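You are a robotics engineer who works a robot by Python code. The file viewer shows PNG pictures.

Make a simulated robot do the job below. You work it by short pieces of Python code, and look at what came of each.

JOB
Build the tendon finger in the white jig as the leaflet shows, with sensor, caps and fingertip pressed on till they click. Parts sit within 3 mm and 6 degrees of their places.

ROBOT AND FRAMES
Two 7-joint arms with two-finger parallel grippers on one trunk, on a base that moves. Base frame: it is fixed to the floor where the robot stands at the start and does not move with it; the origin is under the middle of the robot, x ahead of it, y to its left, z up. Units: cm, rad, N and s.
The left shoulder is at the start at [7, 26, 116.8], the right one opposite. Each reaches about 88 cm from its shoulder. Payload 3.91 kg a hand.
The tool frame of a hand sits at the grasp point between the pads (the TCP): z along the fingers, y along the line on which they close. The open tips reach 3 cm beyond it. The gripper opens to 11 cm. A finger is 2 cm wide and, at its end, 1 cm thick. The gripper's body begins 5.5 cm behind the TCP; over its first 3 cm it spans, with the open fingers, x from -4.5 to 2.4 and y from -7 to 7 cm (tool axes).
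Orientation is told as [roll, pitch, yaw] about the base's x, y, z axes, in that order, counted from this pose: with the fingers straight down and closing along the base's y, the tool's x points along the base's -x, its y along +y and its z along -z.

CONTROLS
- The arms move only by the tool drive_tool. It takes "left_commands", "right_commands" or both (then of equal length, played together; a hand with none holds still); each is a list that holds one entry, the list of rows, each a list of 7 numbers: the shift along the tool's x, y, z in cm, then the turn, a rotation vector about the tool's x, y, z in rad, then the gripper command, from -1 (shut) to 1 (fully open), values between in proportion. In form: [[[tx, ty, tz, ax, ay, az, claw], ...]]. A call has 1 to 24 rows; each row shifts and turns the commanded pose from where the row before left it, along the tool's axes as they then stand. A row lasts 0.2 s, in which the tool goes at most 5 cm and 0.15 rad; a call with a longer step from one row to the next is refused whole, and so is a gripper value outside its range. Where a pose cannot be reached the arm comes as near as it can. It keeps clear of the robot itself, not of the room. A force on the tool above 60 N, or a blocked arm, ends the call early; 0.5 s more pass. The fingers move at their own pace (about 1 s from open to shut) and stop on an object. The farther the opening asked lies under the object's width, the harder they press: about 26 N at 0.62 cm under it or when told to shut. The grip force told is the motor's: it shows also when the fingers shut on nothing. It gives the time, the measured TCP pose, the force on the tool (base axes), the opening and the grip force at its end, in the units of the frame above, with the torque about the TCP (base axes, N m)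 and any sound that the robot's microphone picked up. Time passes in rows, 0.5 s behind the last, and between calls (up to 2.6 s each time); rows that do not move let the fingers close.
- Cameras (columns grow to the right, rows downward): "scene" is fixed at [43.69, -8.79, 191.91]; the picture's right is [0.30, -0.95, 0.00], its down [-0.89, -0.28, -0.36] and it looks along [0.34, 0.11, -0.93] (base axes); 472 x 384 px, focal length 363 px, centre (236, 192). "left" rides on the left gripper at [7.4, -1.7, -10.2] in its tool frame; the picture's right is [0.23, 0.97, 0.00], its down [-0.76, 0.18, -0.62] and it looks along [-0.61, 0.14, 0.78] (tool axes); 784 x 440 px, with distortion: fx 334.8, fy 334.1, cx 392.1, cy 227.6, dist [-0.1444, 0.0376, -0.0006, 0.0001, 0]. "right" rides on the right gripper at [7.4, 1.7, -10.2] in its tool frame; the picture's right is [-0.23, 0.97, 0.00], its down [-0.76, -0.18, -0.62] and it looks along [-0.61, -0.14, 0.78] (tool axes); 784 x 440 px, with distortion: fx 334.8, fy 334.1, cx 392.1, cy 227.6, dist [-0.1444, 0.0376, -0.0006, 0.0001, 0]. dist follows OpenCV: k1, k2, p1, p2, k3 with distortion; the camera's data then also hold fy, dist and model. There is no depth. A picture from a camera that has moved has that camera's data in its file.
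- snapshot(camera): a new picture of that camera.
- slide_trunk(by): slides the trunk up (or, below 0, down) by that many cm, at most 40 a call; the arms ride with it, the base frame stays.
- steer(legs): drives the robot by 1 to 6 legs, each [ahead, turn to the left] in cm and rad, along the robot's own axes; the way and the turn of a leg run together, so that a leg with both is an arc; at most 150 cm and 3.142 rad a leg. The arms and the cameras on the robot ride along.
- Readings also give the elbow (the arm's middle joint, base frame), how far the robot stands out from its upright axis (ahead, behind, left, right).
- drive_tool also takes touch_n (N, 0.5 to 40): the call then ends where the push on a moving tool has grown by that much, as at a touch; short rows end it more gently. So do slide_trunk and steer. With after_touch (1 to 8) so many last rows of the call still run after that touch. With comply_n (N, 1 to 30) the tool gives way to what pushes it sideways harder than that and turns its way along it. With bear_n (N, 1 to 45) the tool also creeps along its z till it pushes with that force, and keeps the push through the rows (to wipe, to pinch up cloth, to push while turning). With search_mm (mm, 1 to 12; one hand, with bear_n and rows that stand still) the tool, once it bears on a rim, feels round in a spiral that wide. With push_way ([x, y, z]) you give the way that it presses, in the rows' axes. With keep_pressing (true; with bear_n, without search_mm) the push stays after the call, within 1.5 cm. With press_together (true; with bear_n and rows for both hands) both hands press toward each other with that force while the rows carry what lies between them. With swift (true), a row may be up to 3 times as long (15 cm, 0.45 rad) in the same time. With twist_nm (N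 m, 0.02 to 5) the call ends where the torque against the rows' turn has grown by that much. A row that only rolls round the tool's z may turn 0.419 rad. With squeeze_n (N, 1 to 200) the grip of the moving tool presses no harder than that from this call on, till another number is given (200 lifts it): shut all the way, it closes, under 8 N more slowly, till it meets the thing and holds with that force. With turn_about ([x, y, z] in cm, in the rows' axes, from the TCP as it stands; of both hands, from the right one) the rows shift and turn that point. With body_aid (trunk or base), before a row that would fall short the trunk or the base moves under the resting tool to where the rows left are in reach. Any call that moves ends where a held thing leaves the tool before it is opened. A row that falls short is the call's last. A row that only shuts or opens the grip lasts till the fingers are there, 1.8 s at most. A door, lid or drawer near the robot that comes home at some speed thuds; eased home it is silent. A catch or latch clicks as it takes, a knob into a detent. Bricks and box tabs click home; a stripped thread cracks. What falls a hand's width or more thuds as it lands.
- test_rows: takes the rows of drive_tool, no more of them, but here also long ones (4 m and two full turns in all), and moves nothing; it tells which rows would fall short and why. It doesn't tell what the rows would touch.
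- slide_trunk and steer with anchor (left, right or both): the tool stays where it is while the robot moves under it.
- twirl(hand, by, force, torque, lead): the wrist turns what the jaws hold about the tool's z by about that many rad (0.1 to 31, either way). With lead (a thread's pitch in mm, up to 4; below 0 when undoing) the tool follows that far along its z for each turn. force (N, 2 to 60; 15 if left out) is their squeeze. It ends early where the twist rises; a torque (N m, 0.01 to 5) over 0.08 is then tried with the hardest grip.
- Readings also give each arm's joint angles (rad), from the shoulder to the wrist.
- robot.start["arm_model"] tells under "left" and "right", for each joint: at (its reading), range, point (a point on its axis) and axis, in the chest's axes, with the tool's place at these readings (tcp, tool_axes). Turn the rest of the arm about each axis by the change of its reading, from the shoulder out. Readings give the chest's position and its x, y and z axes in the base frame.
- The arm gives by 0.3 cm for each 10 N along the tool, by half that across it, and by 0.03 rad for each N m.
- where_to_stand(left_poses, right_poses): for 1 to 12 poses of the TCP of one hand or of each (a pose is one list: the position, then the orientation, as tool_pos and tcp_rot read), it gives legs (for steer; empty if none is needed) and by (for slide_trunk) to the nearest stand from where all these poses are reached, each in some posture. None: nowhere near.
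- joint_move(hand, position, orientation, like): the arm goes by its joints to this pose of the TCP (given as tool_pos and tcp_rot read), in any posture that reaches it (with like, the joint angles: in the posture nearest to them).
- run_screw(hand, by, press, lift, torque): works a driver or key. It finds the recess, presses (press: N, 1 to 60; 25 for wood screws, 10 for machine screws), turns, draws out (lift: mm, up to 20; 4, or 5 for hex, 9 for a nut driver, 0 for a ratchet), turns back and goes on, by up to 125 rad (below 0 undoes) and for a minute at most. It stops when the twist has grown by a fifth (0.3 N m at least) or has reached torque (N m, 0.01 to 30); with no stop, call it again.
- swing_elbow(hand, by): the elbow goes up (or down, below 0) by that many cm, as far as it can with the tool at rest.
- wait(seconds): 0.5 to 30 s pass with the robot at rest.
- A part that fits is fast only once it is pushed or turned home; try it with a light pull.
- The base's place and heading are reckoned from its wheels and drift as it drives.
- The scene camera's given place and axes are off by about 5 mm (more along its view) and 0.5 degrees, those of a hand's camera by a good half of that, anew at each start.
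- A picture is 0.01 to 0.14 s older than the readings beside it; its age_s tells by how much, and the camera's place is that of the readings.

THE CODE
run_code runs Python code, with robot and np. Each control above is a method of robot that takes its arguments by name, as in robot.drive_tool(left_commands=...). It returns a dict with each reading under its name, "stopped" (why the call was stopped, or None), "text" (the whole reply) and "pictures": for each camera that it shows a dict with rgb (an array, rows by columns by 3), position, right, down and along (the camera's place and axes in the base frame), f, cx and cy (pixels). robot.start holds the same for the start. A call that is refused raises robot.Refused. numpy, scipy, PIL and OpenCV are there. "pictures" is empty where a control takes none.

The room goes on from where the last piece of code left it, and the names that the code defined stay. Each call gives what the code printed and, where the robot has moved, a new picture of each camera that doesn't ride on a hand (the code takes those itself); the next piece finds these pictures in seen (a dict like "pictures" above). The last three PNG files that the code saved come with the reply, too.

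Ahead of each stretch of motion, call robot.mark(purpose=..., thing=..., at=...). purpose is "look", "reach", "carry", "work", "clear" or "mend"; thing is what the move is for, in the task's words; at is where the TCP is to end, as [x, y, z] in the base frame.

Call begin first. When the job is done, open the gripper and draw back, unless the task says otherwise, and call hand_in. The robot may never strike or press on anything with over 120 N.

Request:
begin()

```text
The code runs in /workdir/runs/start0.
time: 0.0
left_tool_pos: [41.11, 39.78, 103.45]
left_tcp_rot: [-0.001, -0.001, 0.0]
left_force: [0.3, 0.0, 0.0]
left_torque: [0.0, -0.03, 0.0]
left_finger_gap: 10.99
left_gripper_force: 0.1
left_joint angles: [-0.527, 2.293, 0.525, 2.19, -1.093, 0.414, 2.667]
left_elbow: [22.83, 53.34, 138.11]
right_tool_pos: [38.63, 1.7, 112.44]
right_tcp_rot: [0.0, 0.0, -0.001]
right_force: [0.2, -0.4, 0.4]
right_torque: [-0.02, -0.01, -0.01]
right_finger_gap: 10.98
right_gripper_force: 0.1
right_joint angles: [2.335, 0.002, -1.717, 1.876, -1.164, 0.679, -2.752]
right_elbow: [34.71, -22.92, 142.95]
trunk travel left (down, up): [-67.8, 26.2]
robot x, y, heading: [0.07, -0.15, -0.0]
stands out: [46.2, 28.4, 61.6, 32.3]
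chest position: [-0.13, 0.02, 116.68]
chest axes: [[1.0, 0.0, -0.0001], [0.0, 1.0, -0.0002], [0.0001, 0.0002, 1.0]]
at 0 s; pictures: scene
```

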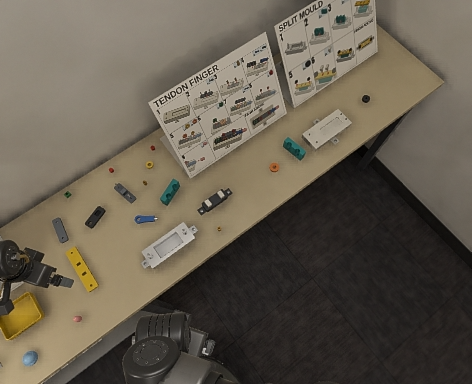

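```python
from PIL import Image
import cv2, json
print(robot.start.keys())
for k,v in robot.start.items():
    if k not in ('pictures','text'): print(k, v)
pics={}
for c in ['scene','left','right']:
    r=robot.snapshot(camera=c)
    p=r['pictures'][c]; pics[c]=p
    print(c,{k:v for k,v in p.items() if k!='rgb'})
    im=Image.fromarray(p['rgb'])
    if c=='scene': im=im.resize((im.width*3,im.height*3),Image.LANCZOS)
    im.save(c+'.png')
```

```text
dict_keys(['stopped', 'text', 'time', 'left_tool_pos', 'left_tcp_rot', 'left_force', 'left_torque', 'left_finger_gap', 'left_gripper_force', 'left_joint angles', 'left_elbow', 'right_tool_pos', 'right_tcp_rot', 'right_force', 'right_torque', 'right_finger_gap', 'right_gripper_force', 'right_joint angles', 'right_elbow', 'trunk travel left (down, up)', 'robot x, y, heading', 'stands out', 'chest position', 'chest axes', 'pictures', 'arm_model'])
stopped None
time 0.0
left_tool_pos [41.11, 39.78, 103.45]
left_tcp_rot [-0.001, -0.001, 0.0]
left_force [0.3, 0.0, 0.0]
left_torque [0.0, -0.03, 0.0]
left_finger_gap 10.99
left_gripper_force 0.1
left_joint angles [-0.527, 2.293, 0.525, 2.19, -1.093, 0.414, 2.667]
left_elbow [22.83, 53.34, 138.11]
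right_tool_pos [38.63, 1.7, 112.44]
right_tcp_rot [0.0, 0.0, -0.001]
right_force [0.2, -0.4, 0.4]
right_torque [-0.02, -0.01, -0.01]
right_finger_gap 10.98
right_gripper_force 0.1
right_joint angles [2.335, 0.002, -1.717, 1.876, -1.164, 0.679, -2.752]
right_elbow [34.71, -22.92, 142.95]
trunk travel left (down, up) [-67.8, 26.2]
robot x, y, heading [0.07, -0.15, -0.0]
stands out [46.2, 28.4, 61.6, 32.3]
chest position [-0.13, 0.02, 116.68]
chest axes [[1.0, 0.0, -0.0001], [0.0, 1.0, -0.0002], [0.0001, 0.0002, 1.0]]
arm_model {'left': {'at': [-0.52709, 2.29336, 0.52569, 2.18952, -1.0931, 0.41329, 2.66774], 'range': [[-1.15192, 2.96706], [-0.40143, 2.56563], [-2.56563, 2.56563], [0.03491, 2.51327], [-1.46608, 1.46608], [-2.00713, 2.00713], [-3.00197, 3.00197]], 'point': [[6.98, 18.76, 0.01], [6.98, 25.99, 0.01], [10.76, 34.5, 6.5], [22.47, 53.34, 21.31], [38.23, 38.27, 12.79], [41.01, 39.7, 5.69], [41.01, 39.7, 0.19]], 'axis': [[0.0, -1.0, -0.0002], [0.8644, 0.0001, -0.5029], [-0.3326, -0.7499, -0.5718], [0.1075, 0.5722, -0.813], [-0.8144, -0.4184, -0.4021], [-0.457, 0.8894, 0.0001], [-0.0004, -0.0003, 1.0]], 'slides': [False, False, False, False, False, False, False], 'tcp': [41.01, 39.7, -13.31], 'tool_axes': [[-1.0, -0.0008, -0.0004], [-0.0008, 1.0, 0.0003], [0.0004, 0.0003, -1.0]]}, 'right': {'at': [2.33543, 0.00157, -1.71793, 1.87623, -1.16344, 0.67928, -2.75186], 'range': [[-1.15192, 2.96706], [-0.40143, 2.56563], [-2.56563, 2.56563], [0.03491, 2.51327], [-1.46608, 1.46608], [-2.00713, 2.00713], [-3.00197, 3.00197]], 'point': [[6.98, -18.8, 0.0], [6.98, -26.04, 0.0], [15.17, -26.06, 7.86], [34.6, -23.04, 25.88], [34.07, -0.21, 20.69], [38.58, 1.64, 14.66], [38.59, 1.65, 9.16]], 'axis': [[0.0, -1.0, -0.0002], [0.6924, 0.0001, -0.7215], [0.7215, -0.0018, 0.6924], [-0.6848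, 0.1465, 0.7139], [0.719, 0.2957, 0.629], [-0.3805, 0.9248, 0.0002], [0.0008, 0.0006, -1.0]], 'slides': [False, False, False, False, False, False, False], 'tcp': [38.6, 1.65, -4.34], 'tool_axes': [[-1.0, -0.0007, -0.0008], [-0.0007, 1.0, 0.0006], [0.0008, 0.0006, -1.0]]}}
scene {'position': array([ 43.69,  -8.79, 191.91]), 'right': array([ 0.297 , -0.9549,  0.    ]), 'down': array([-0.8919, -0.2775, -0.357 ]), 'along': array([ 0.3409,  0.106 , -0.9341]), 'f': 362.7, 'cx': 236.0, 'cy': 192.0, 'age_s': 0.014}
left {'position': array([ 33.87,  38.07, 113.66]), 'right': array([-2.278e-01,  9.737e-01, -5.000e-04]), 'down': array([0.7611, 0.1783, 0.6237]), 'along': array([ 0.6074,  0.1417, -0.7817]), 'f': 334.8, 'cx': 392.1, 'cy': 227.6, 'fy': 334.1, 'dist': array([-1.444e-01,  3.760e-02, -6.000e-04,  1.000e-04,  0.000e+00]), 'model': 'radial', 'age_s': 0.027}
right {'position': array([ 31.19,   3.34, 122.66]), 'right': array([ 2.253e-01,  9.743e-01, -3.000e-04]), 'down': array([ 0.7618, -0.176 ,  0.6234]), 'along': array([ 0.6074, -0.1407, -0.7819]), 'f': 334.8, 'cx': 392.1, 'cy': 227.6, 'fy': 334.1, 'dist': array([-1.444e-01,  3.760e-02, -6.000e-04,  1.000e-04,  0.000e+00]), 'model': 'radial', 'age_s': 0.038}
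at 0 s; pictures: scene.png, left.png, right.png
```

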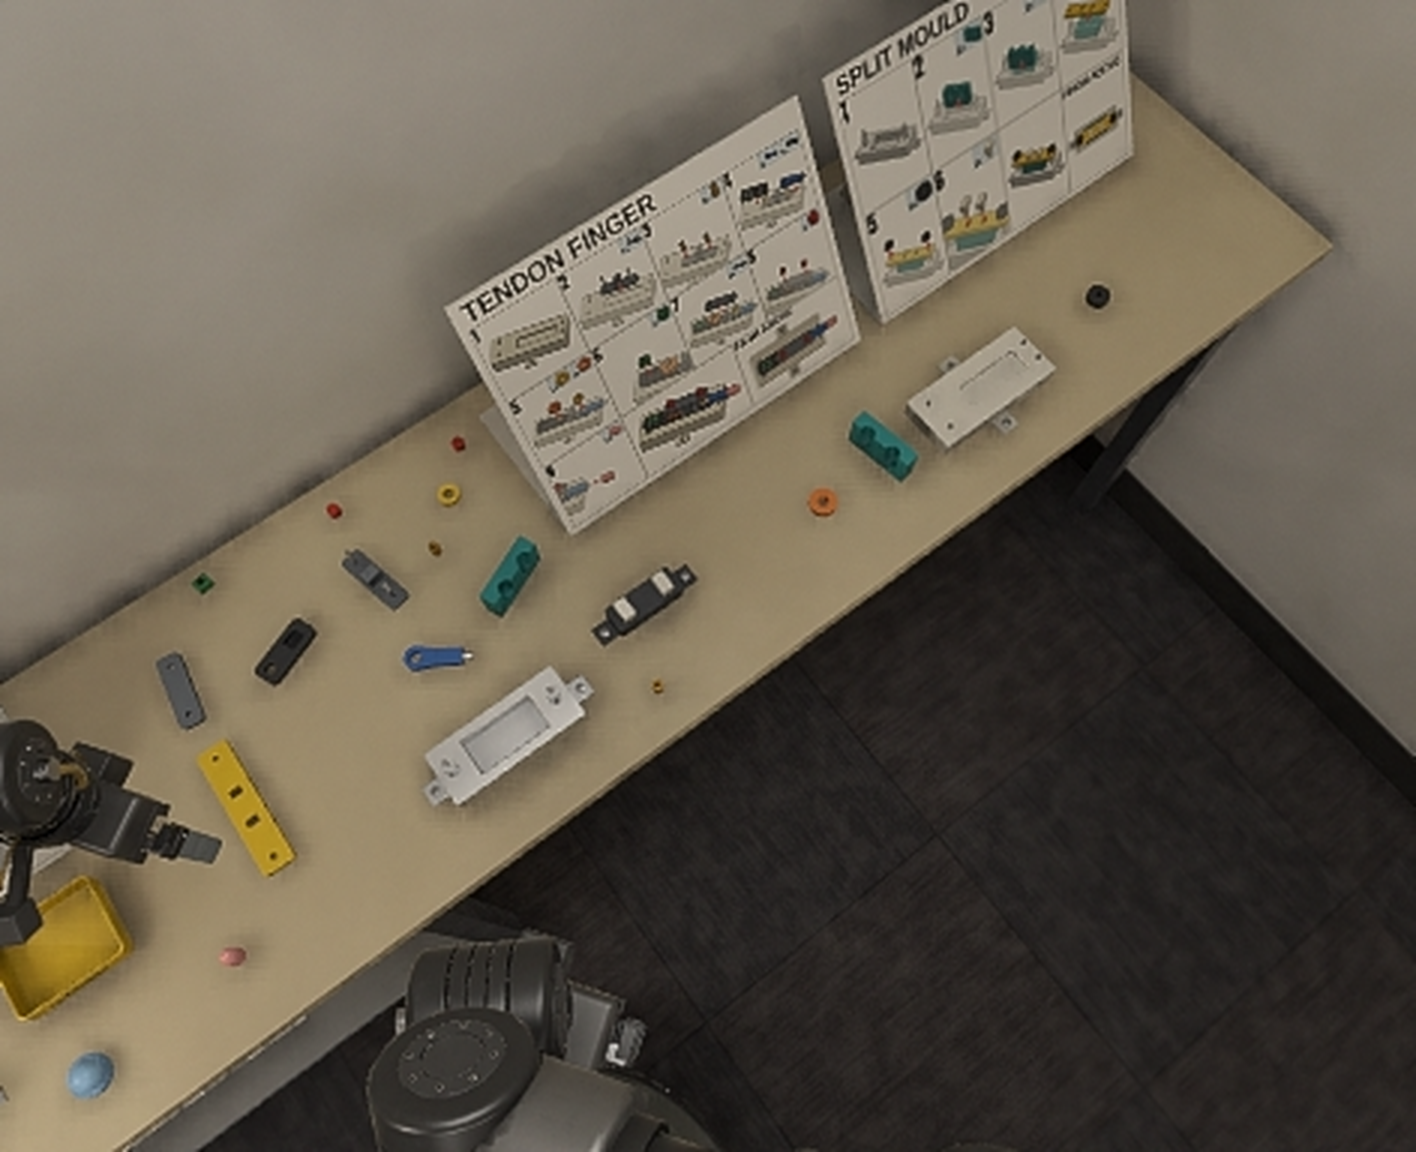

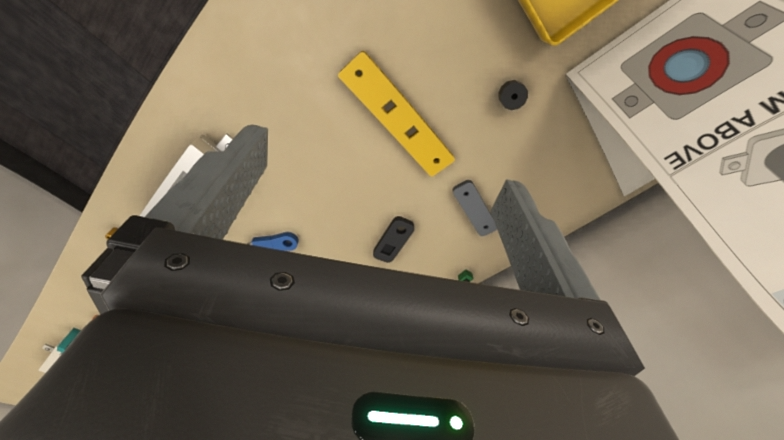

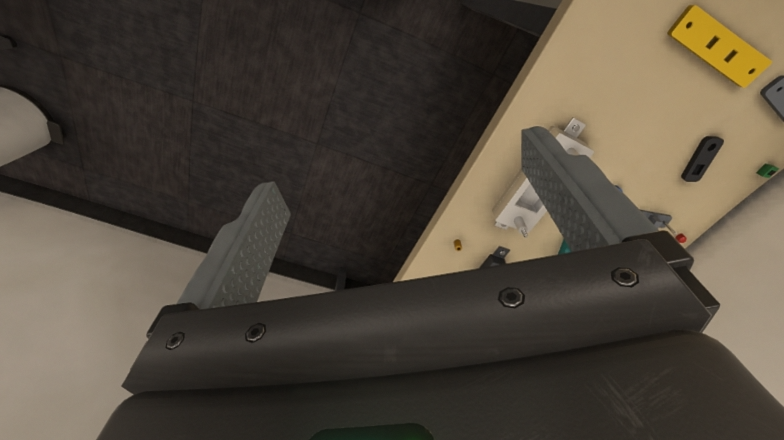

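```python
from scipy.spatial.transform import Rotation as Rot
np.set_printoptions(precision=3,suppress=True,linewidth=150)
def ray(p,u,v):
    if 'dist' in p:
        K=np.array([[p['f'],0,p['cx']],[0,p['fy'],p['cy']],[0,0,1]])
        x,y=cv2.undistortPointsIter(np.array([[[u,v]]],float),K,np.array(p['dist']),None,None,(3,100,1e-9))[0,0]
    else:
        x=(u-p['cx'])/p['f']; y=(v-p['cy'])/p['f']
    d=x*np.array(p['right'])+y*np.array(p['down'])+np.array(p['along'])
    return np.array(p['position'],float),d/np.linalg.norm(d)
def onz(p,u,v,z):
    o,d=ray(p,u,v); return o+d*(z-o[2])/d[2]
def proj(p,P):
    P=np.atleast_2d(P)-p['position']
    c=np.stack([P@p['right'],P@p['down'],P@p['along']],-1)
    x=c[:,0]/c[:,2]; y=c[:,1]/c[:,2]
    if 'dist' in p:
        k1,k2,p1,p2,k3=p['dist']; r2=x*x+y*y; s=1+k1*r2+k2*r2*r2+k3*r2**3
        x,y=x*s+2*p1*x*y+p2*(r2+2*x*x), y*s+p1*(r2+2*y*y)+2*p2*x*y
    return np.stack([p['cx']+p['f']*x,p['cy']+p.get('fy',p['f'])*y],-1)
def tri(obs):
    A=np.zeros((3,3));b=np.zeros(3);rs=[]
    for p,u,v in obs:
        o,d=ray(p,u,v);M=np.eye(3)-np.outer(d,d);A+=M;b+=M@o;rs.append((o,M))
    X=np.linalg.solve(A,b)
    return X,[round(float(np.linalg.norm(M@(X-o))),3) for o,M in rs]
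def crop(p,box,s,name,rot=False,grid=None):
    rgb=p['rgb'] if isinstance(p,dict) else p
    im=Image.fromarray(np.clip(rgb,0,255).astype(np.uint8)).crop(box)
    im=im.resize((int(im.width*s),int(im.height*s)),Image.BICUBIC)
    if rot: im=im.rotate(180)
    im.save(name)
S=pics['scene'];L0=pics['left'];R0=pics['right']
def s3(u,v): return (S,(u+.5)/3-.5,(v+.5)/3-.5)
print(tri([s3(215,759),(L0,436.5,160.5),(R0,752,71)]))
print(tri([s3(273,856),(L0,359,73),(R0,689,25)]))
print(tri([s3(657,687),(R0,457.5,244.5)]))
print(tri([s3(203,583),(L0,465,276),(R0,768,171)]))
# average scene
acc=[robot.snapshot(camera='scene')['pictures']['scene']['rgb'].astype(float) for i in range(8)]
print(np.std(acc,0).mean())
Sav=np.mean(acc,0)
crop(Sav,(140,20,300,185),8,'a.png')
crop(Sav,(40,130,250,330),6,'b.png')
crop(Sav,(255,80,390,185),8,'c.png')
```

```text
(array([49.481, 46.81 , 80.474]), [0.654, 0.176, 0.622])
(array([42.282, 36.849, 80.399]), [0.707, 0.208, 0.6])
(array([71.19 ,  5.667, 79.172]), [0.096, 0.096])
(array([66.747, 57.02 , 80.127]), [0.647, 0.395, 0.76])
0.6912624083025697
at 0 s; pictures: a.png, b.png, c.png
```

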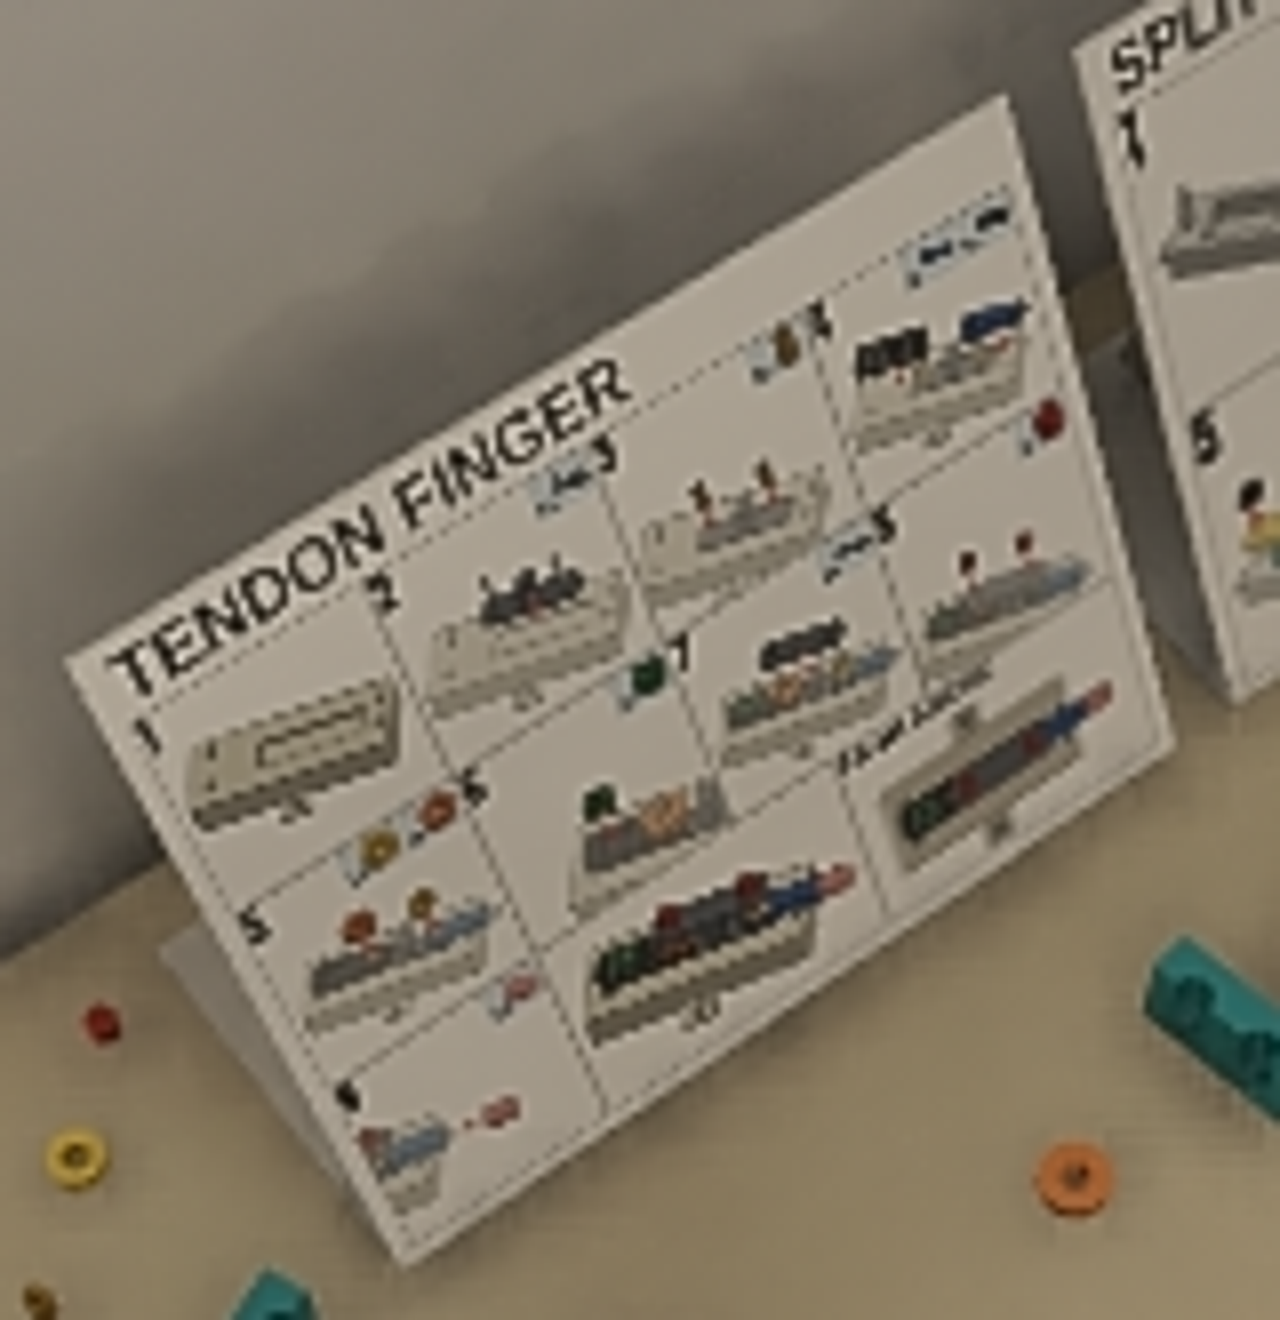

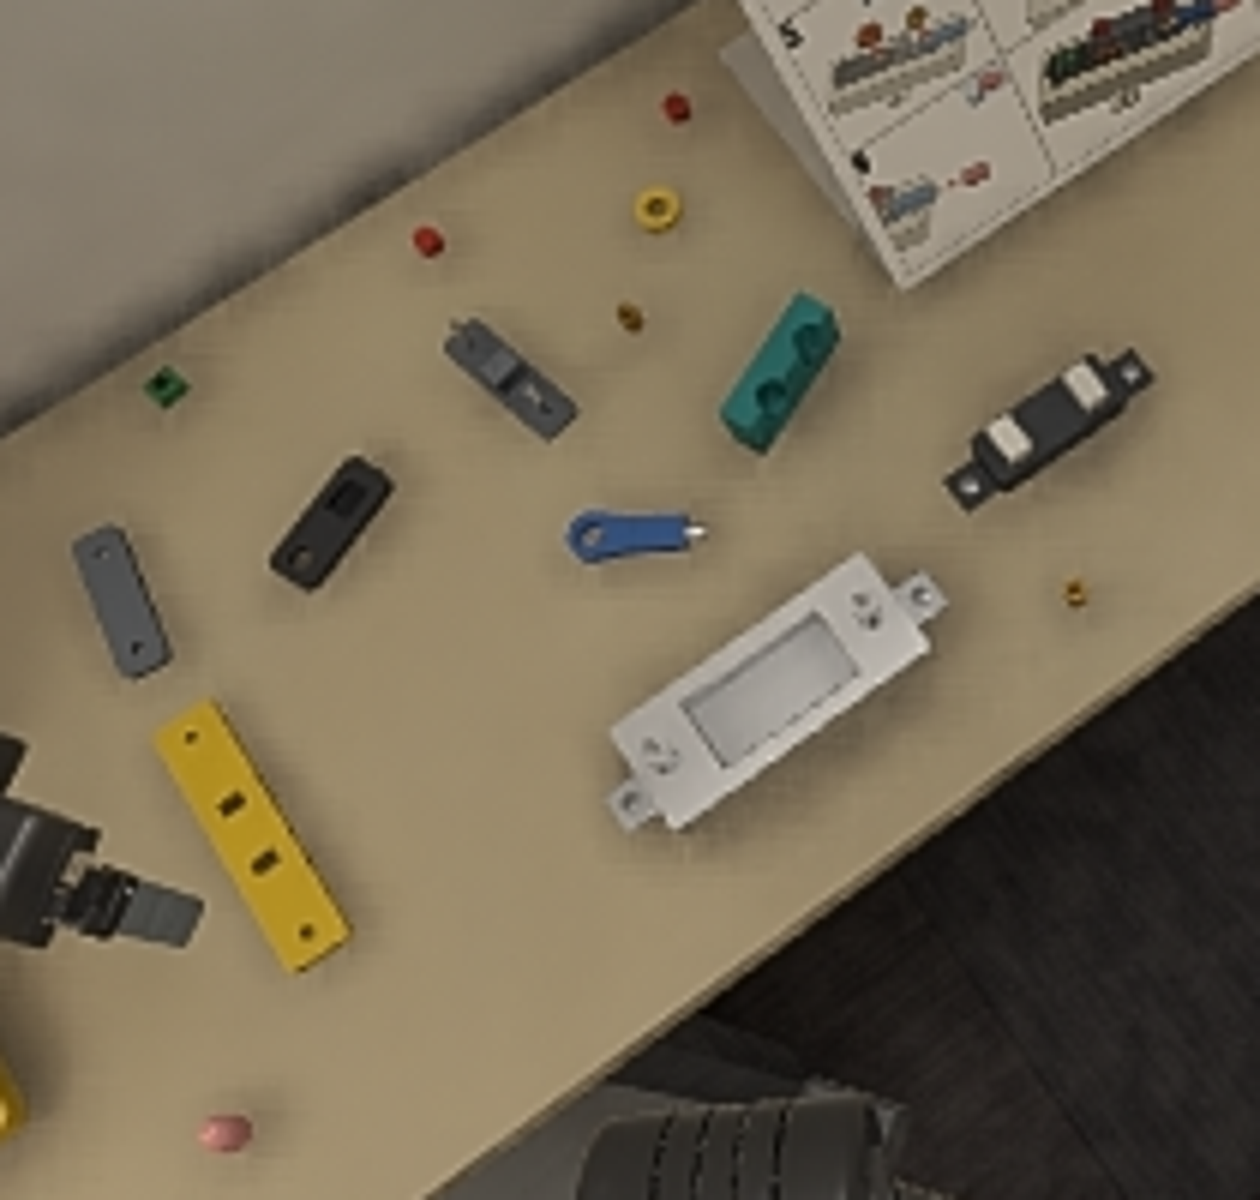

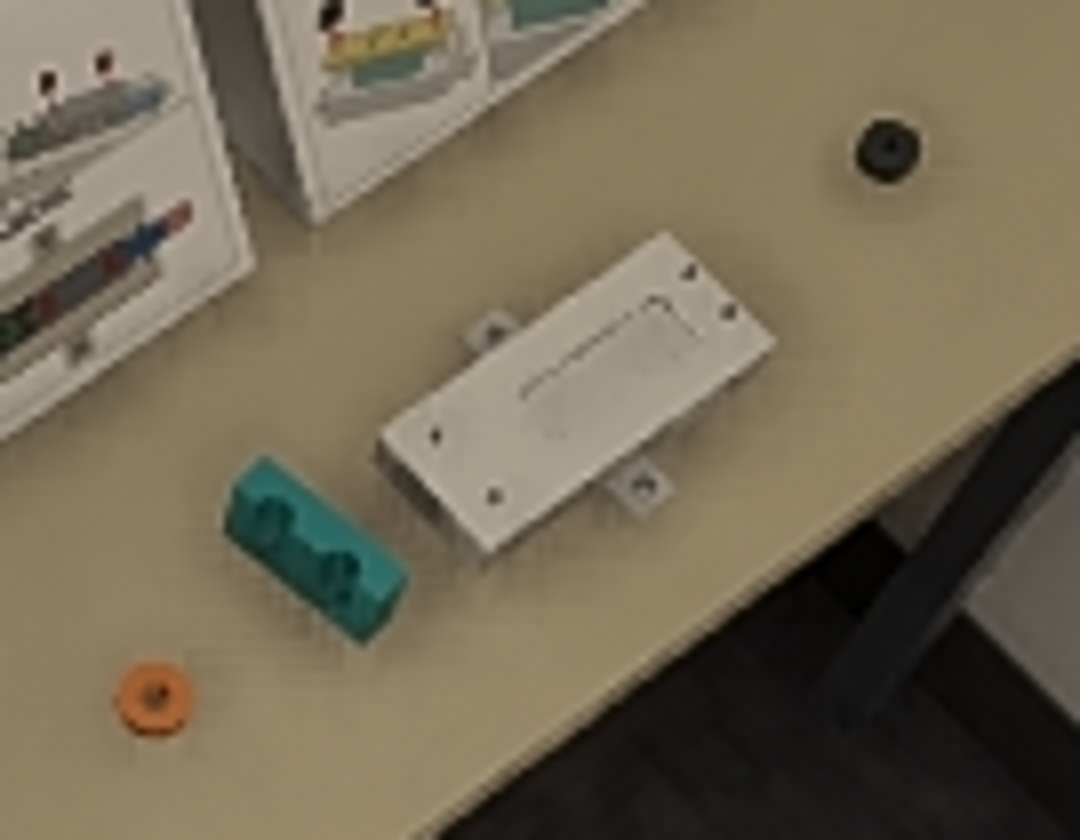

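```python
ZT=79.3
pts=dict(edge1=(120,1150,0),edge2=(1331,244,0),edge3=(700,712,0),back1=(0,687,0),back2=(480,385,0),back3=(1135,73,0),
 lower=(376,579,.6),cover=(181,691,.4),black=(286,651,.8),blue=(437,657,.8),sensor=(203,583,.8),cap1=(334,511,.7),cap2=(458,443,.7),
 yel=(449,494,.8),orange=(823,501,.8),bush1=(435,548,.7),bush2=(657,687,.7),tip=(232,956,1),
 jigA=(906,402,2),jigB=(1015,326,2),jigC=(1055,368,2),jigD=(947,446,2),leafL=(573,534,0),leafR=(860,340,0),leafLb=(481,417,0),leaf2L=(882,323,0),leaf2R=(1133,156,0),
 teal1=(510,577,2),teal2=(882,446,2),knob=(1098,296,1),jig2=(505,735,2),holder=(643,604,2),ybar=(246,808,1),ball=(91,1075,2),tray=(60,950,2))
W={k:onz(*s3(u,v),ZT+h) for k,(u,v,h) in pts.items()}
e=W['edge2']-W['edge1'];e/=np.linalg.norm(e);n=np.array([-e[1],e[0],0]);print(e,n,np.degrees(np.arctan2(n[1],n[0])))
for k,P in W.items(): print(k,P.round(1),' along %.1f depth %.1f'%(P@e,P@n))
for z in (100,103,106,109):
    print(z,[(round(onz(*s3(u,v),z)@e,1),round(onz(*s3(u,v),z)@n,1)) for u,v in((445,307),(797,96))])
```

```text
[ 0.816 -0.578  0.   ] [0.578 0.816 0.   ] 54.70565785798506
edge1 [14.6 39.1 79.3]  along -10.6 depth 40.3
edge2 [150.7 -57.2  79.3]  along 156.1 depth 40.3
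edge3 [69.9  0.4 79.3]  along 56.9 depth 40.7
back1 [50.3 72.5 79.3]  along -0.8 depth 88.2
back2 [100.   37.2  79.3]  along 60.1 depth 88.2
back3 [171.2 -29.2  79.3]  along 156.6 depth 75.1
lower [73.5 38.9 79.9]  along 37.5 depth 74.2
cover [55.6 53.6 79.7]  along 14.4 depth 75.9
black [62.9 44.7 80.1]  along 25.5 depth 72.8
blue [67.1 29.  80.1]  along 38.0 depth 62.4
sensor [67.3 56.7 80.1]  along 22.2 depth 85.2
cap1 [79.6 46.6 80. ]  along 38.0 depth 84.0
cap2 [91.7 36.5 80. ]  along 53.8 depth 82.8
yel [85.4 35.  80.1]  along 49.4 depth 77.9
orange [97.1 -5.7 80.1]  along 82.5 depth 51.5
bush1 [78.8 34.  80. ]  along 44.6 depth 73.3
bush2 [71.   5.5 80. ]  along 54.8 depth 45.5
tip [33.1 36.3 80.3]  along 6.1 depth 48.8
jigA [111.6 -11.6  81.3]  along 97.8 depth 55.0
jigB [125.5 -21.6  81.3]  along 114.9 depth 54.9
jigC [121.2 -27.2  81.3]  along 114.7 depth 47.8
jigD [107.4 -17.4  81.3]  along 97.7 depth 47.8
leafL [85.2 20.1 79.3]  along 57.9 depth 65.7
leafR [119.5  -4.3  79.3]  along 100.0 depth 65.5
leafLb [96.  35.5 79.3]  along 57.9 depth 84.5
leaf2L [122.6  -6.3  79.3]  along 103.7 depth 65.7
leaf2R [157.1 -31.2  79.3]  along 146.3 depth 65.3
teal1 [77.6 24.4 81.3]  along 49.2 depth 64.8
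teal2 [105.2 -10.3  81.3]  along 91.8 depth 52.3
knob [133.5 -30.5  80.3]  along 126.6 depth 52.2
jig2 [61.2 18.7 81.3]  along 39.1 depth 50.6
holder [79.   9.6 81.3]  along 58.9 depth 53.5
ybar [46.5 41.3 80.3]  along 14.1 depth 60.6
ball [19.9 43.8 81.3]  along -9.0 depth 47.2
tray [28.8 52.  81.3]  along -6.5 depth 59.1
100 [(np.float64(58.7), np.float64(84.9)), (np.float64(103.7), np.float64(84.6))]
103 [(np.float64(58.1), np.float64(82.7)), (np.float64(101.7), np.float64(82.5))]
106 [(np.float64(57.5), np.float64(80.6)), (np.float64(99.6), np.float64(80.3))]
109 [(np.float64(56.9), np.float64(78.4)), (np.float64(97.6), np.float64(78.1))]
at 0 s; pictures: none, as the robot has not moved
```

```python
crop(255*(Sav/255)**0.55,(20,270,360,384),4,'a.png')
crop(255*(R0['rgb']/255)**0.55,(0,0,784,440),1.6,'b.png',rot=True)
crop(255*(L0['rgb']/255)**0.8,(0,0,784,440),1.6,'c.png',rot=True)
AM=robot.start['arm_model']
R00=np.diag([-1.,1,-1])
def rpy2R(r): return Rot.from_euler('xyz',r).as_matrix()@R00
def R2rpy(R): return Rot.from_matrix(R@R00).as_euler('xyz')
def fk(h,q,full=False):
    m=AM[h];R=np.eye(3);t=np.zeros(3);ax=[];pt=[]
    for i in range(7):
        a=np.array(m['axis'][i]);a=a/np.linalg.norm(a);p=np.array(m['point'][i])
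        ax.append(R@a);pt.append(R@p+t)
        Ri=cv2.Rodrigues(a*(q[i]-m['at'][i]))[0]
        t=t+R@(p-Ri@p);R=R@Ri
    P=R@np.array(m['tcp'])+t;RR=R@np.array(m['tool_axes']).T
    return (P,RR,np.array(ax),np.array(pt)) if full else (P,RR)
for h in('left','right'):
    P,RR,ax,pt=fk(h,np.zeros(7),True);print(P,RR,ax,pt,sep='\n')
```

```text
[  6.985  26.018 -87.795]
[[-1. -0.  0.]
 [-0.  1.  0.]
 [-0.  0. -1.]]
[[ 0. -1. -0.]
 [ 1. -0.  0.]
 [-0. -0.  1.]
 [ 0. -1. -0.]
 [ 1.  0.  0.]
 [ 0. -1. -0.]
 [-0. -0.  1.]]
[[  6.98   18.76    0.01 ]
 [  6.981  25.99    0.01 ]
 [  6.987  25.996 -11.34 ]
 [ 10.086  26.005 -37.832]
 [  6.988  26.014 -61.037]
 [  6.982  26.016 -68.795]
 [  6.986  26.018 -74.295]]
[  6.985 -26.043 -87.81 ]
[[-1. -0.  0.]
 [-0.  1.  0.]
 [-0.  0. -1.]]
[[ 0. -1. -0.]
 [-1. -0. -0.]
 [ 0.  0. -1.]
 [ 0. -1. -0.]
 [-1. -0. -0.]
 [ 0. -1. -0.]
 [ 0.  0. -1.]]
[[  6.98  -18.8     0.   ]
 [  6.981 -26.04   -0.002]
 [  6.983 -26.038 -11.354]
 [ 10.089 -26.038 -37.844]
 [  6.987 -26.039 -61.056]
 [  6.991 -26.032 -68.81 ]
 [  6.984 -26.036 -74.31 ]]
at 0 s; pictures: a.png, b.png, c.png
```

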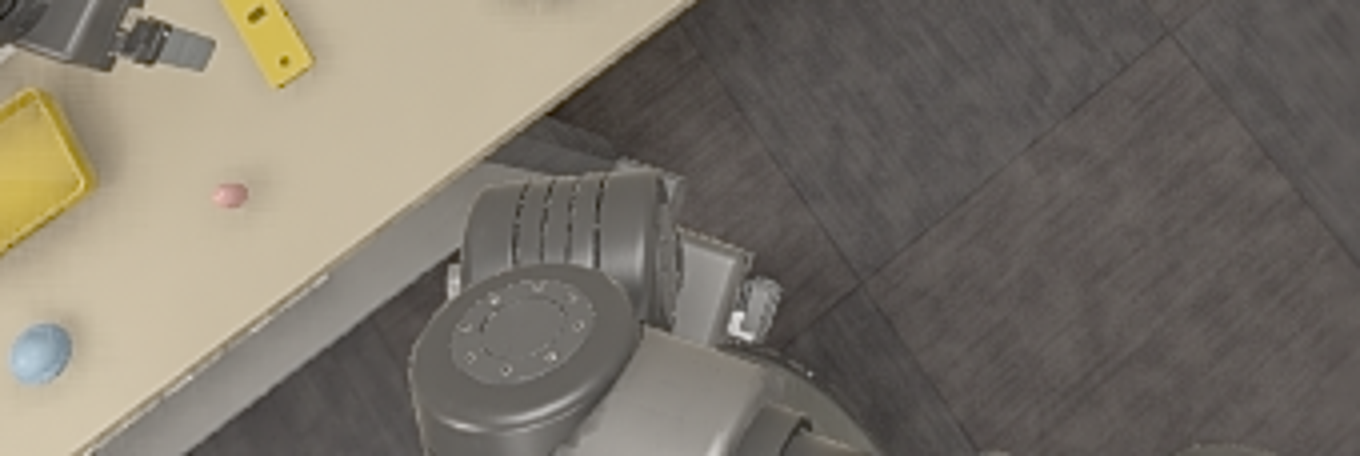

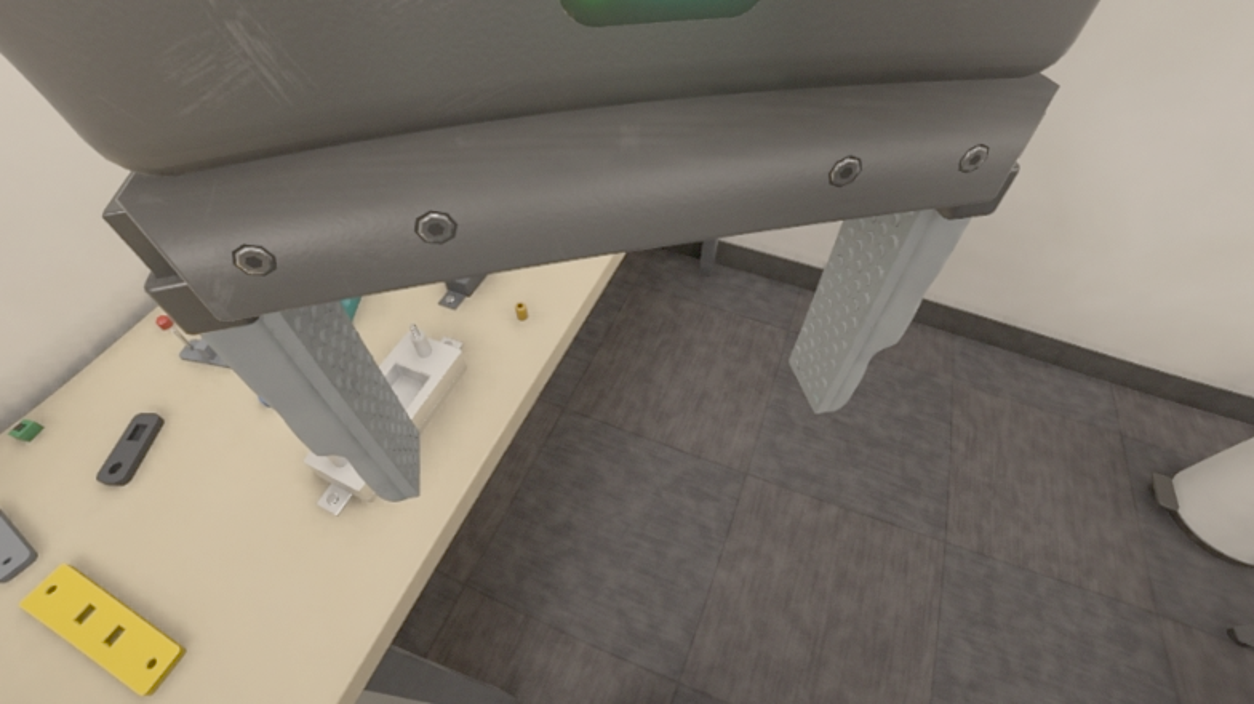

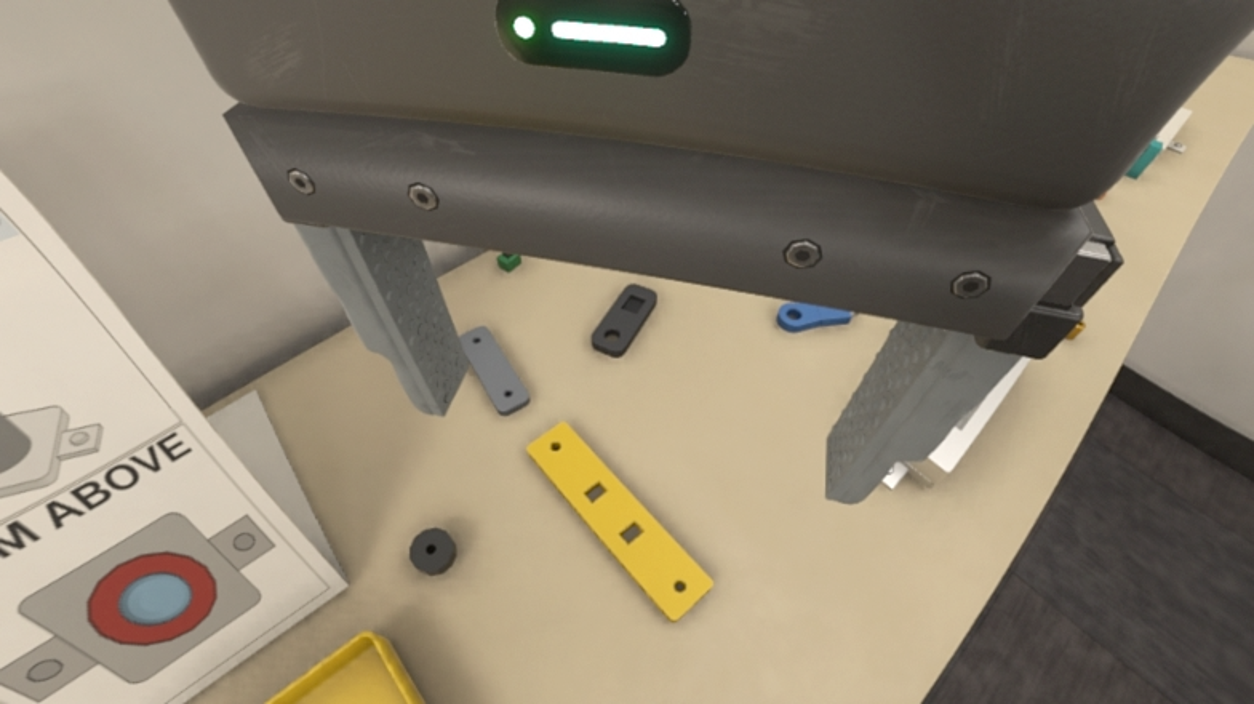

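```python
from scipy.optimize import least_squares
TH=np.arctan2(e[1],e[0])
RT=Rot.from_euler('z',TH).as_matrix()   # table->base
def T2B(p): return np.asarray(p,float)@RT.T
def B2T(p): return np.asarray(p,float)@RT
def Rz(a): return Rot.from_euler('z',a,degrees=True).as_matrix()
def Ry(a): return Rot.from_euler('y',a,degrees=True).as_matrix()
def Rx(a): return Rot.from_euler('x',a,degrees=True).as_matrix()
def ik(h,P,R,q0,margin=0.05,it=60):
    lim=np.array(AM[h]['range']);lo=lim[:,0]+margin;hi=lim[:,1]-margin;mid=lim.mean(1);hw=(hi-lo)/2
    q=np.clip(np.array(q0,float),lo,hi)
    for k in range(it):
        p,r,ax,pt=fk(h,q,True)
        er=np.r_[(P-p)/30,cv2.Rodrigues(R@r.T)[0].ravel()]
        J=np.vstack([np.cross(ax,p-pt).T/30,ax.T])
        Ji=J.T@np.linalg.inv(J@J.T+1e-3*np.eye(6))
        g=-((q-mid)/hw)**7*(0.15 if k<it-12 else 0)
        dq=Ji@er+(np.eye(7)-Ji@J)@g
        dq*=min(1,0.4/max(np.abs(dq).max(),1e-9))
        q=np.clip(q+dq,lo,hi)
    p,r=fk(h,q)
    return q,np.linalg.norm(P-p)+30*np.linalg.norm(cv2.Rodrigues(R@r.T)[0]),np.minimum(q-lim[:,0],lim[:,1]-q).min()
def ang(p1,p2,z=80):
    d=B2T(onz(*s3(*p2),z)-onz(*s3(*p1),z));return np.degrees(np.arctan2(d[1],d[0])).round(),np.linalg.norm(d).round(1)
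print('lower',ang((350,558),(402,601)),'cover',ang((169,656),(194,726)),'black',ang((265,680),(307,623)),'blue',ang((403,658),(473,656)))
qL=np.array(robot.start['left_joint angles']);qR=np.array(robot.start['right_joint angles'])
tg={'jig0':((100,51.4,84),0),'jig1':((116,51.4,84),0),'jigh':((112,51.4,94),0),'lower':((37.5,74,82),105),'cover':((14.4,76,82),75),'black':((25.5,73,82),20),'blue':((38,62,82),-35),'sensor':((22,85,82),90),'cap1':((38,84,82),90),'cap2':((53.8,82.8,82),90),'orange':((82.5,51.5,82),0),'bush2':((54.8,45.5,82),0),'tip':((6,49,82),90)}
def evalstand(a0,d0,psi,zc,tg=tg,h='left',q0=None):
    out=[]
    for k,(P,th) in tg.items():
        Rc=Rz(psi);Rt=Rz(th)@R00 if np.isscalar(th) else th
        q,er,m=ik(h,Rc.T@(np.array(P)-[a0,d0,zc]),Rc.T@Rt,(qL if h=='left' else qR) if q0 is None else q0)
        out.append('%s:%s'%(k,'%.2f'%m if er<0.2 else 'X%.0f'%er))
    print((a0,d0,psi,zc),' '.join(out))
for a0,psi in((55,0),(60,15),(65,15),(65,35),(72,35),(72,50)):
  for zc in(105,117,128):
    evalstand(a0,7,psi,zc)
```

```text
lower (np.float64(-76.0), np.float64(8.1)) cover (np.float64(-100.0), np.float64(8.6)) black (np.float64(23.0), np.float64(7.3)) blue (np.float64(-36.0), np.float64(7.5))
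(55, 7, 0, 105) jig0:0.30 jig1:X2 jigh:X0 lower:X44 cover:X23 black:X0 blue:X128 sensor:X62 cap1:X40 cap2:X47 orange:X5 bush2:X65 tip:X4
(55, 7, 0, 117) jig0:0.11 jig1:X14 jigh:0.10 lower:X25 cover:X20 black:X22 blue:X29 sensor:X11 cap1:X16 cap2:X19 orange:0.13 bush2:X32 tip:X5
(55, 7, 0, 128) jig0:X16 jig1:X31 jigh:X9 lower:X1 cover:X4 black:0.05 blue:X4 sensor:X3 cap1:0.11 cap2:0.11 orange:X18 bush2:X3 tip:X11
(60, 7, 15, 105) jig0:0.08 jig1:X21 jigh:X14 lower:X46 cover:X45 black:X43 blue:X77 sensor:X79 cap1:0.36 cap2:0.39 orange:X3 bush2:X60 tip:0.19
(60, 7, 15, 117) jig0:X7 jig1:X29 jigh:X14 lower:X24 cover:X11 black:X22 blue:X29 sensor:X0 cap1:X14 cap2:0.36 orange:0.06 bush2:X32 tip:X22
(60, 7, 15, 128) jig0:X25 jig1:X42 jigh:X24 lower:0.08 cover:0.14 black:0.08 blue:X3 sensor:0.15 cap1:0.14 cap2:0.19 orange:X22 bush2:X1 tip:X2
(65, 7, 15, 105) jig0:0.15 jig1:X12 jigh:X6 lower:X45 cover:X75 black:X42 blue:X83 sensor:X81 cap1:0.35 cap2:0.41 orange:X12 bush2:X63 tip:X15
(65, 7, 15, 117) jig0:X2 jig1:X21 jigh:X6 lower:X23 cover:X9 black:X19 blue:X28 sensor:X0 cap1:X12 cap2:0.42 orange:X0 bush2:X31 tip:X19
(65, 7, 15, 128) jig0:X21 jig1:X36 jigh:X17 lower:0.07 cover:X3 black:0.09 blue:X3 sensor:X9 cap1:0.16 cap2:0.16 orange:X23 bush2:X3 tip:X7
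(65, 7, 35, 105) jig0:X19 jig1:X45 jigh:X38 lower:0.33 cover:0.50 black:0.36 blue:0.23 sensor:0.57 cap1:0.45 cap2:0.35 orange:X0 bush2:X67 tip:X38
(65, 7, 35, 117) jig0:X28 jig1:X51 jigh:X39 lower:0.30 cover:0.41 black:0.59 blue:0.35 sensor:0.77 cap1:0.61 cap2:0.40 orange:X12 bush2:X25 tip:X23
(65, 7, 35, 128) jig0:X41 jig1:X61 jigh:X46 lower:0.19 cover:0.32 black:0.15 blue:0.10 sensor:0.34 cap1:0.49 cap2:X15 orange:X30 bush2:X38 tip:0.05
(72, 7, 35, 105) jig0:X9 jig1:X34 jigh:X26 lower:0.41 cover:0.53 black:0.38 blue:0.16 sensor:0.45 cap1:0.50 cap2:0.39 orange:X5 bush2:X64 tip:X16
(72, 7, 35, 117) jig0:X20 jig1:X41 jigh:X28 lower:0.44 cover:X14 black:0.57 blue:X26 sensor:X15 cap1:0.72 cap2:0.45 orange:X7 bush2:X27 tip:X11
(72, 7, 35, 128) jig0:X34 jig1:X52 jigh:X36 lower:0.16 cover:X6 black:0.16 blue:0.07 sensor:X4 cap1:0.75 cap2:X11 orange:X27 bush2:0.09 tip:0.05
(72, 7, 50, 105) jig0:X30 jig1:X55 jigh:X48 lower:0.38 cover:0.60 black:0.54 blue:0.35 sensor:0.31 cap1:0.46 cap2:0.35 orange:X7 bush2:X35 tip:X43
(72, 7, 50, 117) jig0:X39 jig1:X61 jigh:X50 lower:0.46 cover:0.49 black:0.75 blue:0.46 sensor:X17 cap1:0.10 cap2:X2 orange:X20 bush2:X18 tip:X18
(72, 7, 50, 128) jig0:X50 jig1:X70 jigh:X56 lower:0.37 cover:0.28 black:0.73 blue:0.67 sensor:X30 cap1:X32 cap2:X25 orange:X36 bush2:X32 tip:0.10
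at 0 s; pictures: none, as the robot has not moved
```

```python
def _R(ax,a):
    a=np.asarray(a,float);c,s=np.cos(a),np.sin(a);M=np.zeros(a.shape+(3,3));i,j,k={'x':(0,1,2),'y':(1,2,0),'z':(2,0,1)}[ax]
    M[...,i,i]=1;M[...,j,j]=c;M[...,k,k]=c;M[...,k,j]=s;M[...,j,k]=-s;return M
LU=np.hypot(3.1,37.84);LF=np.hypot(3.1,23.21);AO=np.arctan2(3.1,37.84)+np.arctan2(3.1,23.21)
def ikall(h,P,R,n7=120):
    s=1 if h=='left' else -1;lim=np.array(AM[h]['range'])
    q7=np.linspace(-3.0,3.0,n7);g6=np.linspace(-2.0,2.0,61)
    M7=R@R00;P6=P+19*M7[:,2];w=np.array([6.98,26*s,0])-P6
    M6=M7@_R('z',-s*q7);w6=np.einsum('nij,i->nj',M6,w)
    def f(w6,q6):
        c,sn=np.cos(q6),np.sin(q6)
        vx=c*w6[...,0]-sn*w6[...,2];vz=sn*w6[...,0]+c*w6[...,2]-7.755;vy=w6[...,1]+0*c
        cc=(vx**2+vy**2+vz**2-LU**2-LF**2)/(2*LU*LF)
        with np.errstate(invalid='ignore'): q4=np.arccos(cc)+AO
        x4=3.1-3.1*np.cos(q4)+37.84*np.sin(q4);z4=23.21+3.1*np.sin(q4)+37.84*np.cos(q4)
        return vx-x4,q4,np.arctan2(vy*np.sign(z4),vz*np.sign(z4))
    F=f(w6[:,None,:],g6[None,:])[0]
    i,j=np.nonzero(F[:,:-1]*F[:,1:]<0)
    if len(i)==0: return np.zeros((0,7)),np.zeros(0)
    q6=g6[j]+(g6[1]-g6[0])*F[i,j]/(F[i,j]-F[i,j+1]);_,q4,a5=f(w6[i],q6)
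    ok=np.isfinite(q4);i,q6,q4,a5=i[ok],q6[ok],q4[ok],a5[ok]
    M3=M6[i]@_R('y',q6)@_R('x',-a5)@_R('y',q4)
    b=np.arcsin(np.clip(-M3[:,1,2],-1,1));a=np.arctan2(M3[:,0,2],M3[:,2,2]);c=np.arctan2(M3[:,1,0],M3[:,1,1])
    wr=lambda x,m=0:(x-m+np.pi)%(2*np.pi)-np.pi+m
    Q=np.vstack([np.c_[wr(-a,.9),s*b,s*c,q4,s*a5,q6,q7[i]],np.c_[wr(-a+np.pi,.9),wr(s*(np.pi-b),1),wr(s*(c+np.pi)),q4,s*a5,q6,q7[i]]])
    m=np.minimum(Q-lim[:,0],lim[:,1]-Q).min(1);m=np.minimum(m,Q[:,3]-AO-0.1)
    return Q[m>0],m[m>0]
P,RR=fk('left',qL);Q,m=ikall('left',P,RR);print(len(Q),Q[np.argmin(np.abs(Q-qL).sum(1))],qL)
P,RR=fk('right',qR);Q,m=ikall('right',P,RR);print(len(Q),Q[np.argmin(np.abs(Q-qR).sum(1))],qR)
def best(h,st,P,Rt):
    a0,d0,psi,zc=st;Rc=Rz(psi)
    Q,m=ikall(h,Rc.T@(np.array(P,float)-[a0,d0,zc]),Rc.T@Rt)
    return (m.max(),Q[m.argmax()]) if len(m) else (-1,None)
# map of margin for fingers-down, left arm, relative to shoulder
for dz in(-20,-33,-48):
    print('dz',dz,' cols: bearing',list(range(-45,181,15)))
    for r in(15,25,35,45,52,58,62):
        print('%3d'%r,' '.join('%5.2f'%max(best('left',(-7,-26,0,0),(r*np.cos(np.radians(b)),r*np.sin(np.radians(b)),dz),Rz(t)@R00)[0] for t in(0,180)) for b in range(-45,181,15)))
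```

```text
3 [-0.421  2.509  0.19   2.197 -0.733  0.435  2.697] [-0.527  2.293  0.525  2.19  -1.093  0.414  2.667]
9 [ 2.343  0.002 -1.728  1.878 -1.149  0.682 -2.748] [ 2.335  0.002 -1.717  1.876 -1.164  0.679 -2.752]
dz -20  cols: bearing [-45, -30, -15, 0, 15, 30, 45, 60, 75, 90, 105, 120, 135, 150, 165, 180]
 15 -1.00 -1.00 -1.00 -1.00 -1.00 -1.00 -1.00 -1.00 -1.00 -1.00 -1.00 -1.00 -1.00 -1.00 -1.00 -1.00
 25 -1.00 -1.00 -1.00 -1.00 -1.00 -1.00 -1.00 -1.00 -1.00 -1.00 -1.00 -1.00 -1.00 -1.00 -1.00 -1.00
 35  0.05  0.24  0.10  0.24  0.15  0.24  0.21  0.24  0.24  0.24  0.24  0.01 -1.00 -1.00  0.15  0.07
 45  0.23  0.42  0.40  0.29  0.26  0.40  0.57  0.62  0.60  0.52  0.43  0.19 -1.00  0.15  0.22  0.04
 52  0.12  0.34  0.40  0.30  0.26  0.43  0.50  0.62  0.61  0.48  0.41  0.18  0.05  0.18  0.13 -1.00
 58 -1.00  0.20  0.34  0.28  0.34  0.39  0.46  0.55  0.61  0.49  0.42  0.22  0.09  0.15  0.00 -1.00
 62 -1.00  0.04  0.26  0.22  0.26  0.30  0.37  0.48  0.59  0.59  0.47  0.27  0.06  0.06 -1.00 -1.00
dz -33  cols: bearing [-45, -30, -15, 0, 15, 30, 45, 60, 75, 90, 105, 120, 135, 150, 165, 180]
 15 -1.00 -1.00 -1.00 -1.00 -1.00 -1.00 -1.00 -1.00 -1.00 -1.00 -1.00 -1.00 -1.00 -1.00 -1.00 -1.00
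 25  0.02  0.02  0.01  0.00  0.01  0.02  0.02  0.02  0.02  0.02  0.02  0.02 -1.00 -1.00  0.00 -1.00
 35  0.23  0.34  0.19  0.25  0.35  0.34  0.35  0.35  0.35  0.34  0.34  0.33 -1.00  0.28  0.33  0.10
 45  0.19  0.40  0.36  0.39  0.37  0.40  0.46  0.66  0.64  0.71  0.63  0.29  0.25  0.28  0.25  0.03
 52  0.09  0.32  0.40  0.37  0.38  0.42  0.44  0.60  0.70  0.67  0.60  0.21  0.28  0.32  0.17 -1.00
 58 -1.00  0.19  0.38  0.36  0.37  0.38  0.41  0.43  0.75  0.69  0.46  0.25  0.31  0.26  0.01 -1.00
 62 -1.00  0.03  0.27  0.29  0.30  0.31  0.30  0.32  0.40  0.68  0.36  0.32  0.28  0.08 -1.00 -1.00
dz -48  cols: bearing [-45, -30, -15, 0, 15, 30, 45, 60, 75, 90, 105, 120, 135, 150, 165, 180]
 15  0.15  0.15  0.15  0.15  0.15  0.15  0.15  0.15  0.15  0.15  0.15  0.15  0.15  0.15  0.15  0.15
 25  0.27  0.34  0.37  0.37  0.37  0.37  0.37  0.37  0.19  0.31  0.07  0.25  0.36  0.37  0.30  0.07
 35  0.27  0.41  0.43  0.46  0.49  0.55  0.57  0.64  0.62  0.62  0.57  0.52  0.57  0.52  0.32  0.10
 45  0.21  0.39  0.46  0.48  0.52  0.54  0.58  0.65  0.95  0.88  0.78  0.65  0.58  0.43  0.21  0.08
 52  0.08  0.29  0.45  0.47  0.51  0.54  0.56  0.66  0.87  0.94  0.61  0.66  0.53  0.31  0.11  0.08
 58 -1.00  0.13  0.32  0.46  0.46  0.46  0.47  0.47  0.49  0.57  0.50  0.43  0.33  0.08  0.03 -1.00
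 62 -1.00  0.02  0.14  0.14  0.14  0.14  0.14  0.14  0.14  0.14  0.14  0.14  0.07 -1.00 -1.00 -1.00
at 0 s; pictures: none, as the robot has not moved
```

```python
def arcs(legs,h0):
    p=np.zeros(2);h=h0;mx=0
    for L,t in legs:
        for k in range(200):
            p+=L/200*np.array([np.cos(h+t/400),np.sin(h+t/400)]);h+=t/200;mx=max(mx,p[1])
    return p,h,mx
h0=-TH
sol=least_squares(lambda x:np.r_[arcs([[15,x[0]],[x[1],x[2]]],h0)[0]-[61.6,8.5],30*(arcs([[15,x[0]],[x[1],x[2]]],h0)[1]-np.radians(25))],[-.8,49,.6]).x
legs=[[15,float(sol[0])],[float(sol[1]),float(sol[2])]];print(legs,arcs(legs,h0))
robot.mark(purpose='reach',thing='tendon finger parts and white jig',at=T2B([82,62,115]).round(1).tolist())
r=robot.steer(legs=legs);print(r['stopped'])
if not r['stopped']:
    r=robot.slide_trunk(by=12)
print(r['text'])
last=r
PIC={}
def snap(name,cam='left',n=4,save=True,s=1.6):
    rs=[robot.snapshot(camera=cam) for i in range(n)]
    p=dict(rs[-1]['pictures'][cam]);p['rgb']=np.mean([x['pictures'][cam]['rgb'].astype(float) for x in rs],0)
    p['poss']=np.array([x['pictures'][cam]['position'] for x in rs]);p['last']={k:v for k,v in last.items() if k!='pictures'};p['txt']=rs[-1]['text']
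    for k in('position','right','down','along'): p[k]=B2T(p[k])
    PIC[name]=p
    if save: crop(p,(0,0,p['rgb'].shape[1],p['rgb'].shape[0]),s,name+'.png',rot=cam!='scene')
    return p
p=snap('v0');print(p['poss'],p['txt'],p['position'])
snap('r0','right')
```

```text
[[15, -0.8201746571873612], [48.46988364507335, 0.6405044924823962]] (array([61.6,  8.5]), np.float64(0.43633231299858655), np.float64(8.500000000000208))
None
time: 7.4
left_tool_pos: [102.3, 3.81, 115.3]
left_tcp_rot: [0.001, 0.001, -0.17]
left_force: [0.7, -0.3, 0.3]
left_torque: [-0.03, 0.03, 0.0]
left_finger_gap: 10.99
left_gripper_force: 0.1
left_joint angles: [-0.527, 2.295, 0.522, 2.189, -1.091, 0.414, 2.667]
left_elbow: [85.9, 20.38, 149.99]
right_tool_pos: [93.34, -33.22, 124.34]
right_tcp_rot: [0.001, 0.0, -0.171]
right_force: [0.3, -0.5, -0.4]
right_torque: [-0.02, -0.02, 0.01]
right_finger_gap: 10.98
right_gripper_force: 0.1
right_joint angles: [2.334, 0.002, -1.716, 1.876, -1.166, 0.679, -2.751]
right_elbow: [85.29, -56.74, 154.5]
trunk travel left (down, up): [-79.8, 14.2]
robot x, y, heading: [54.95, -28.19, -0.173]
stands out: [46.2, 28.4, 61.6, 32.3]
chest position: [54.99, -28.29, 128.82]
chest axes: [[0.9852, -0.1713, -0.0004], [0.1713, 0.9852, -0.0003], [0.0005, 0.0003, 1.0]]
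[[ 94.87   3.4  125.43]
 [ 94.87   3.4  125.43]
 [ 94.87   3.4  125.43]
 [ 94.87   3.4  125.43]] taken [ 75.468  57.589 125.43 ]
at 7 s; pictures: scene, v0.png, r0.png
```

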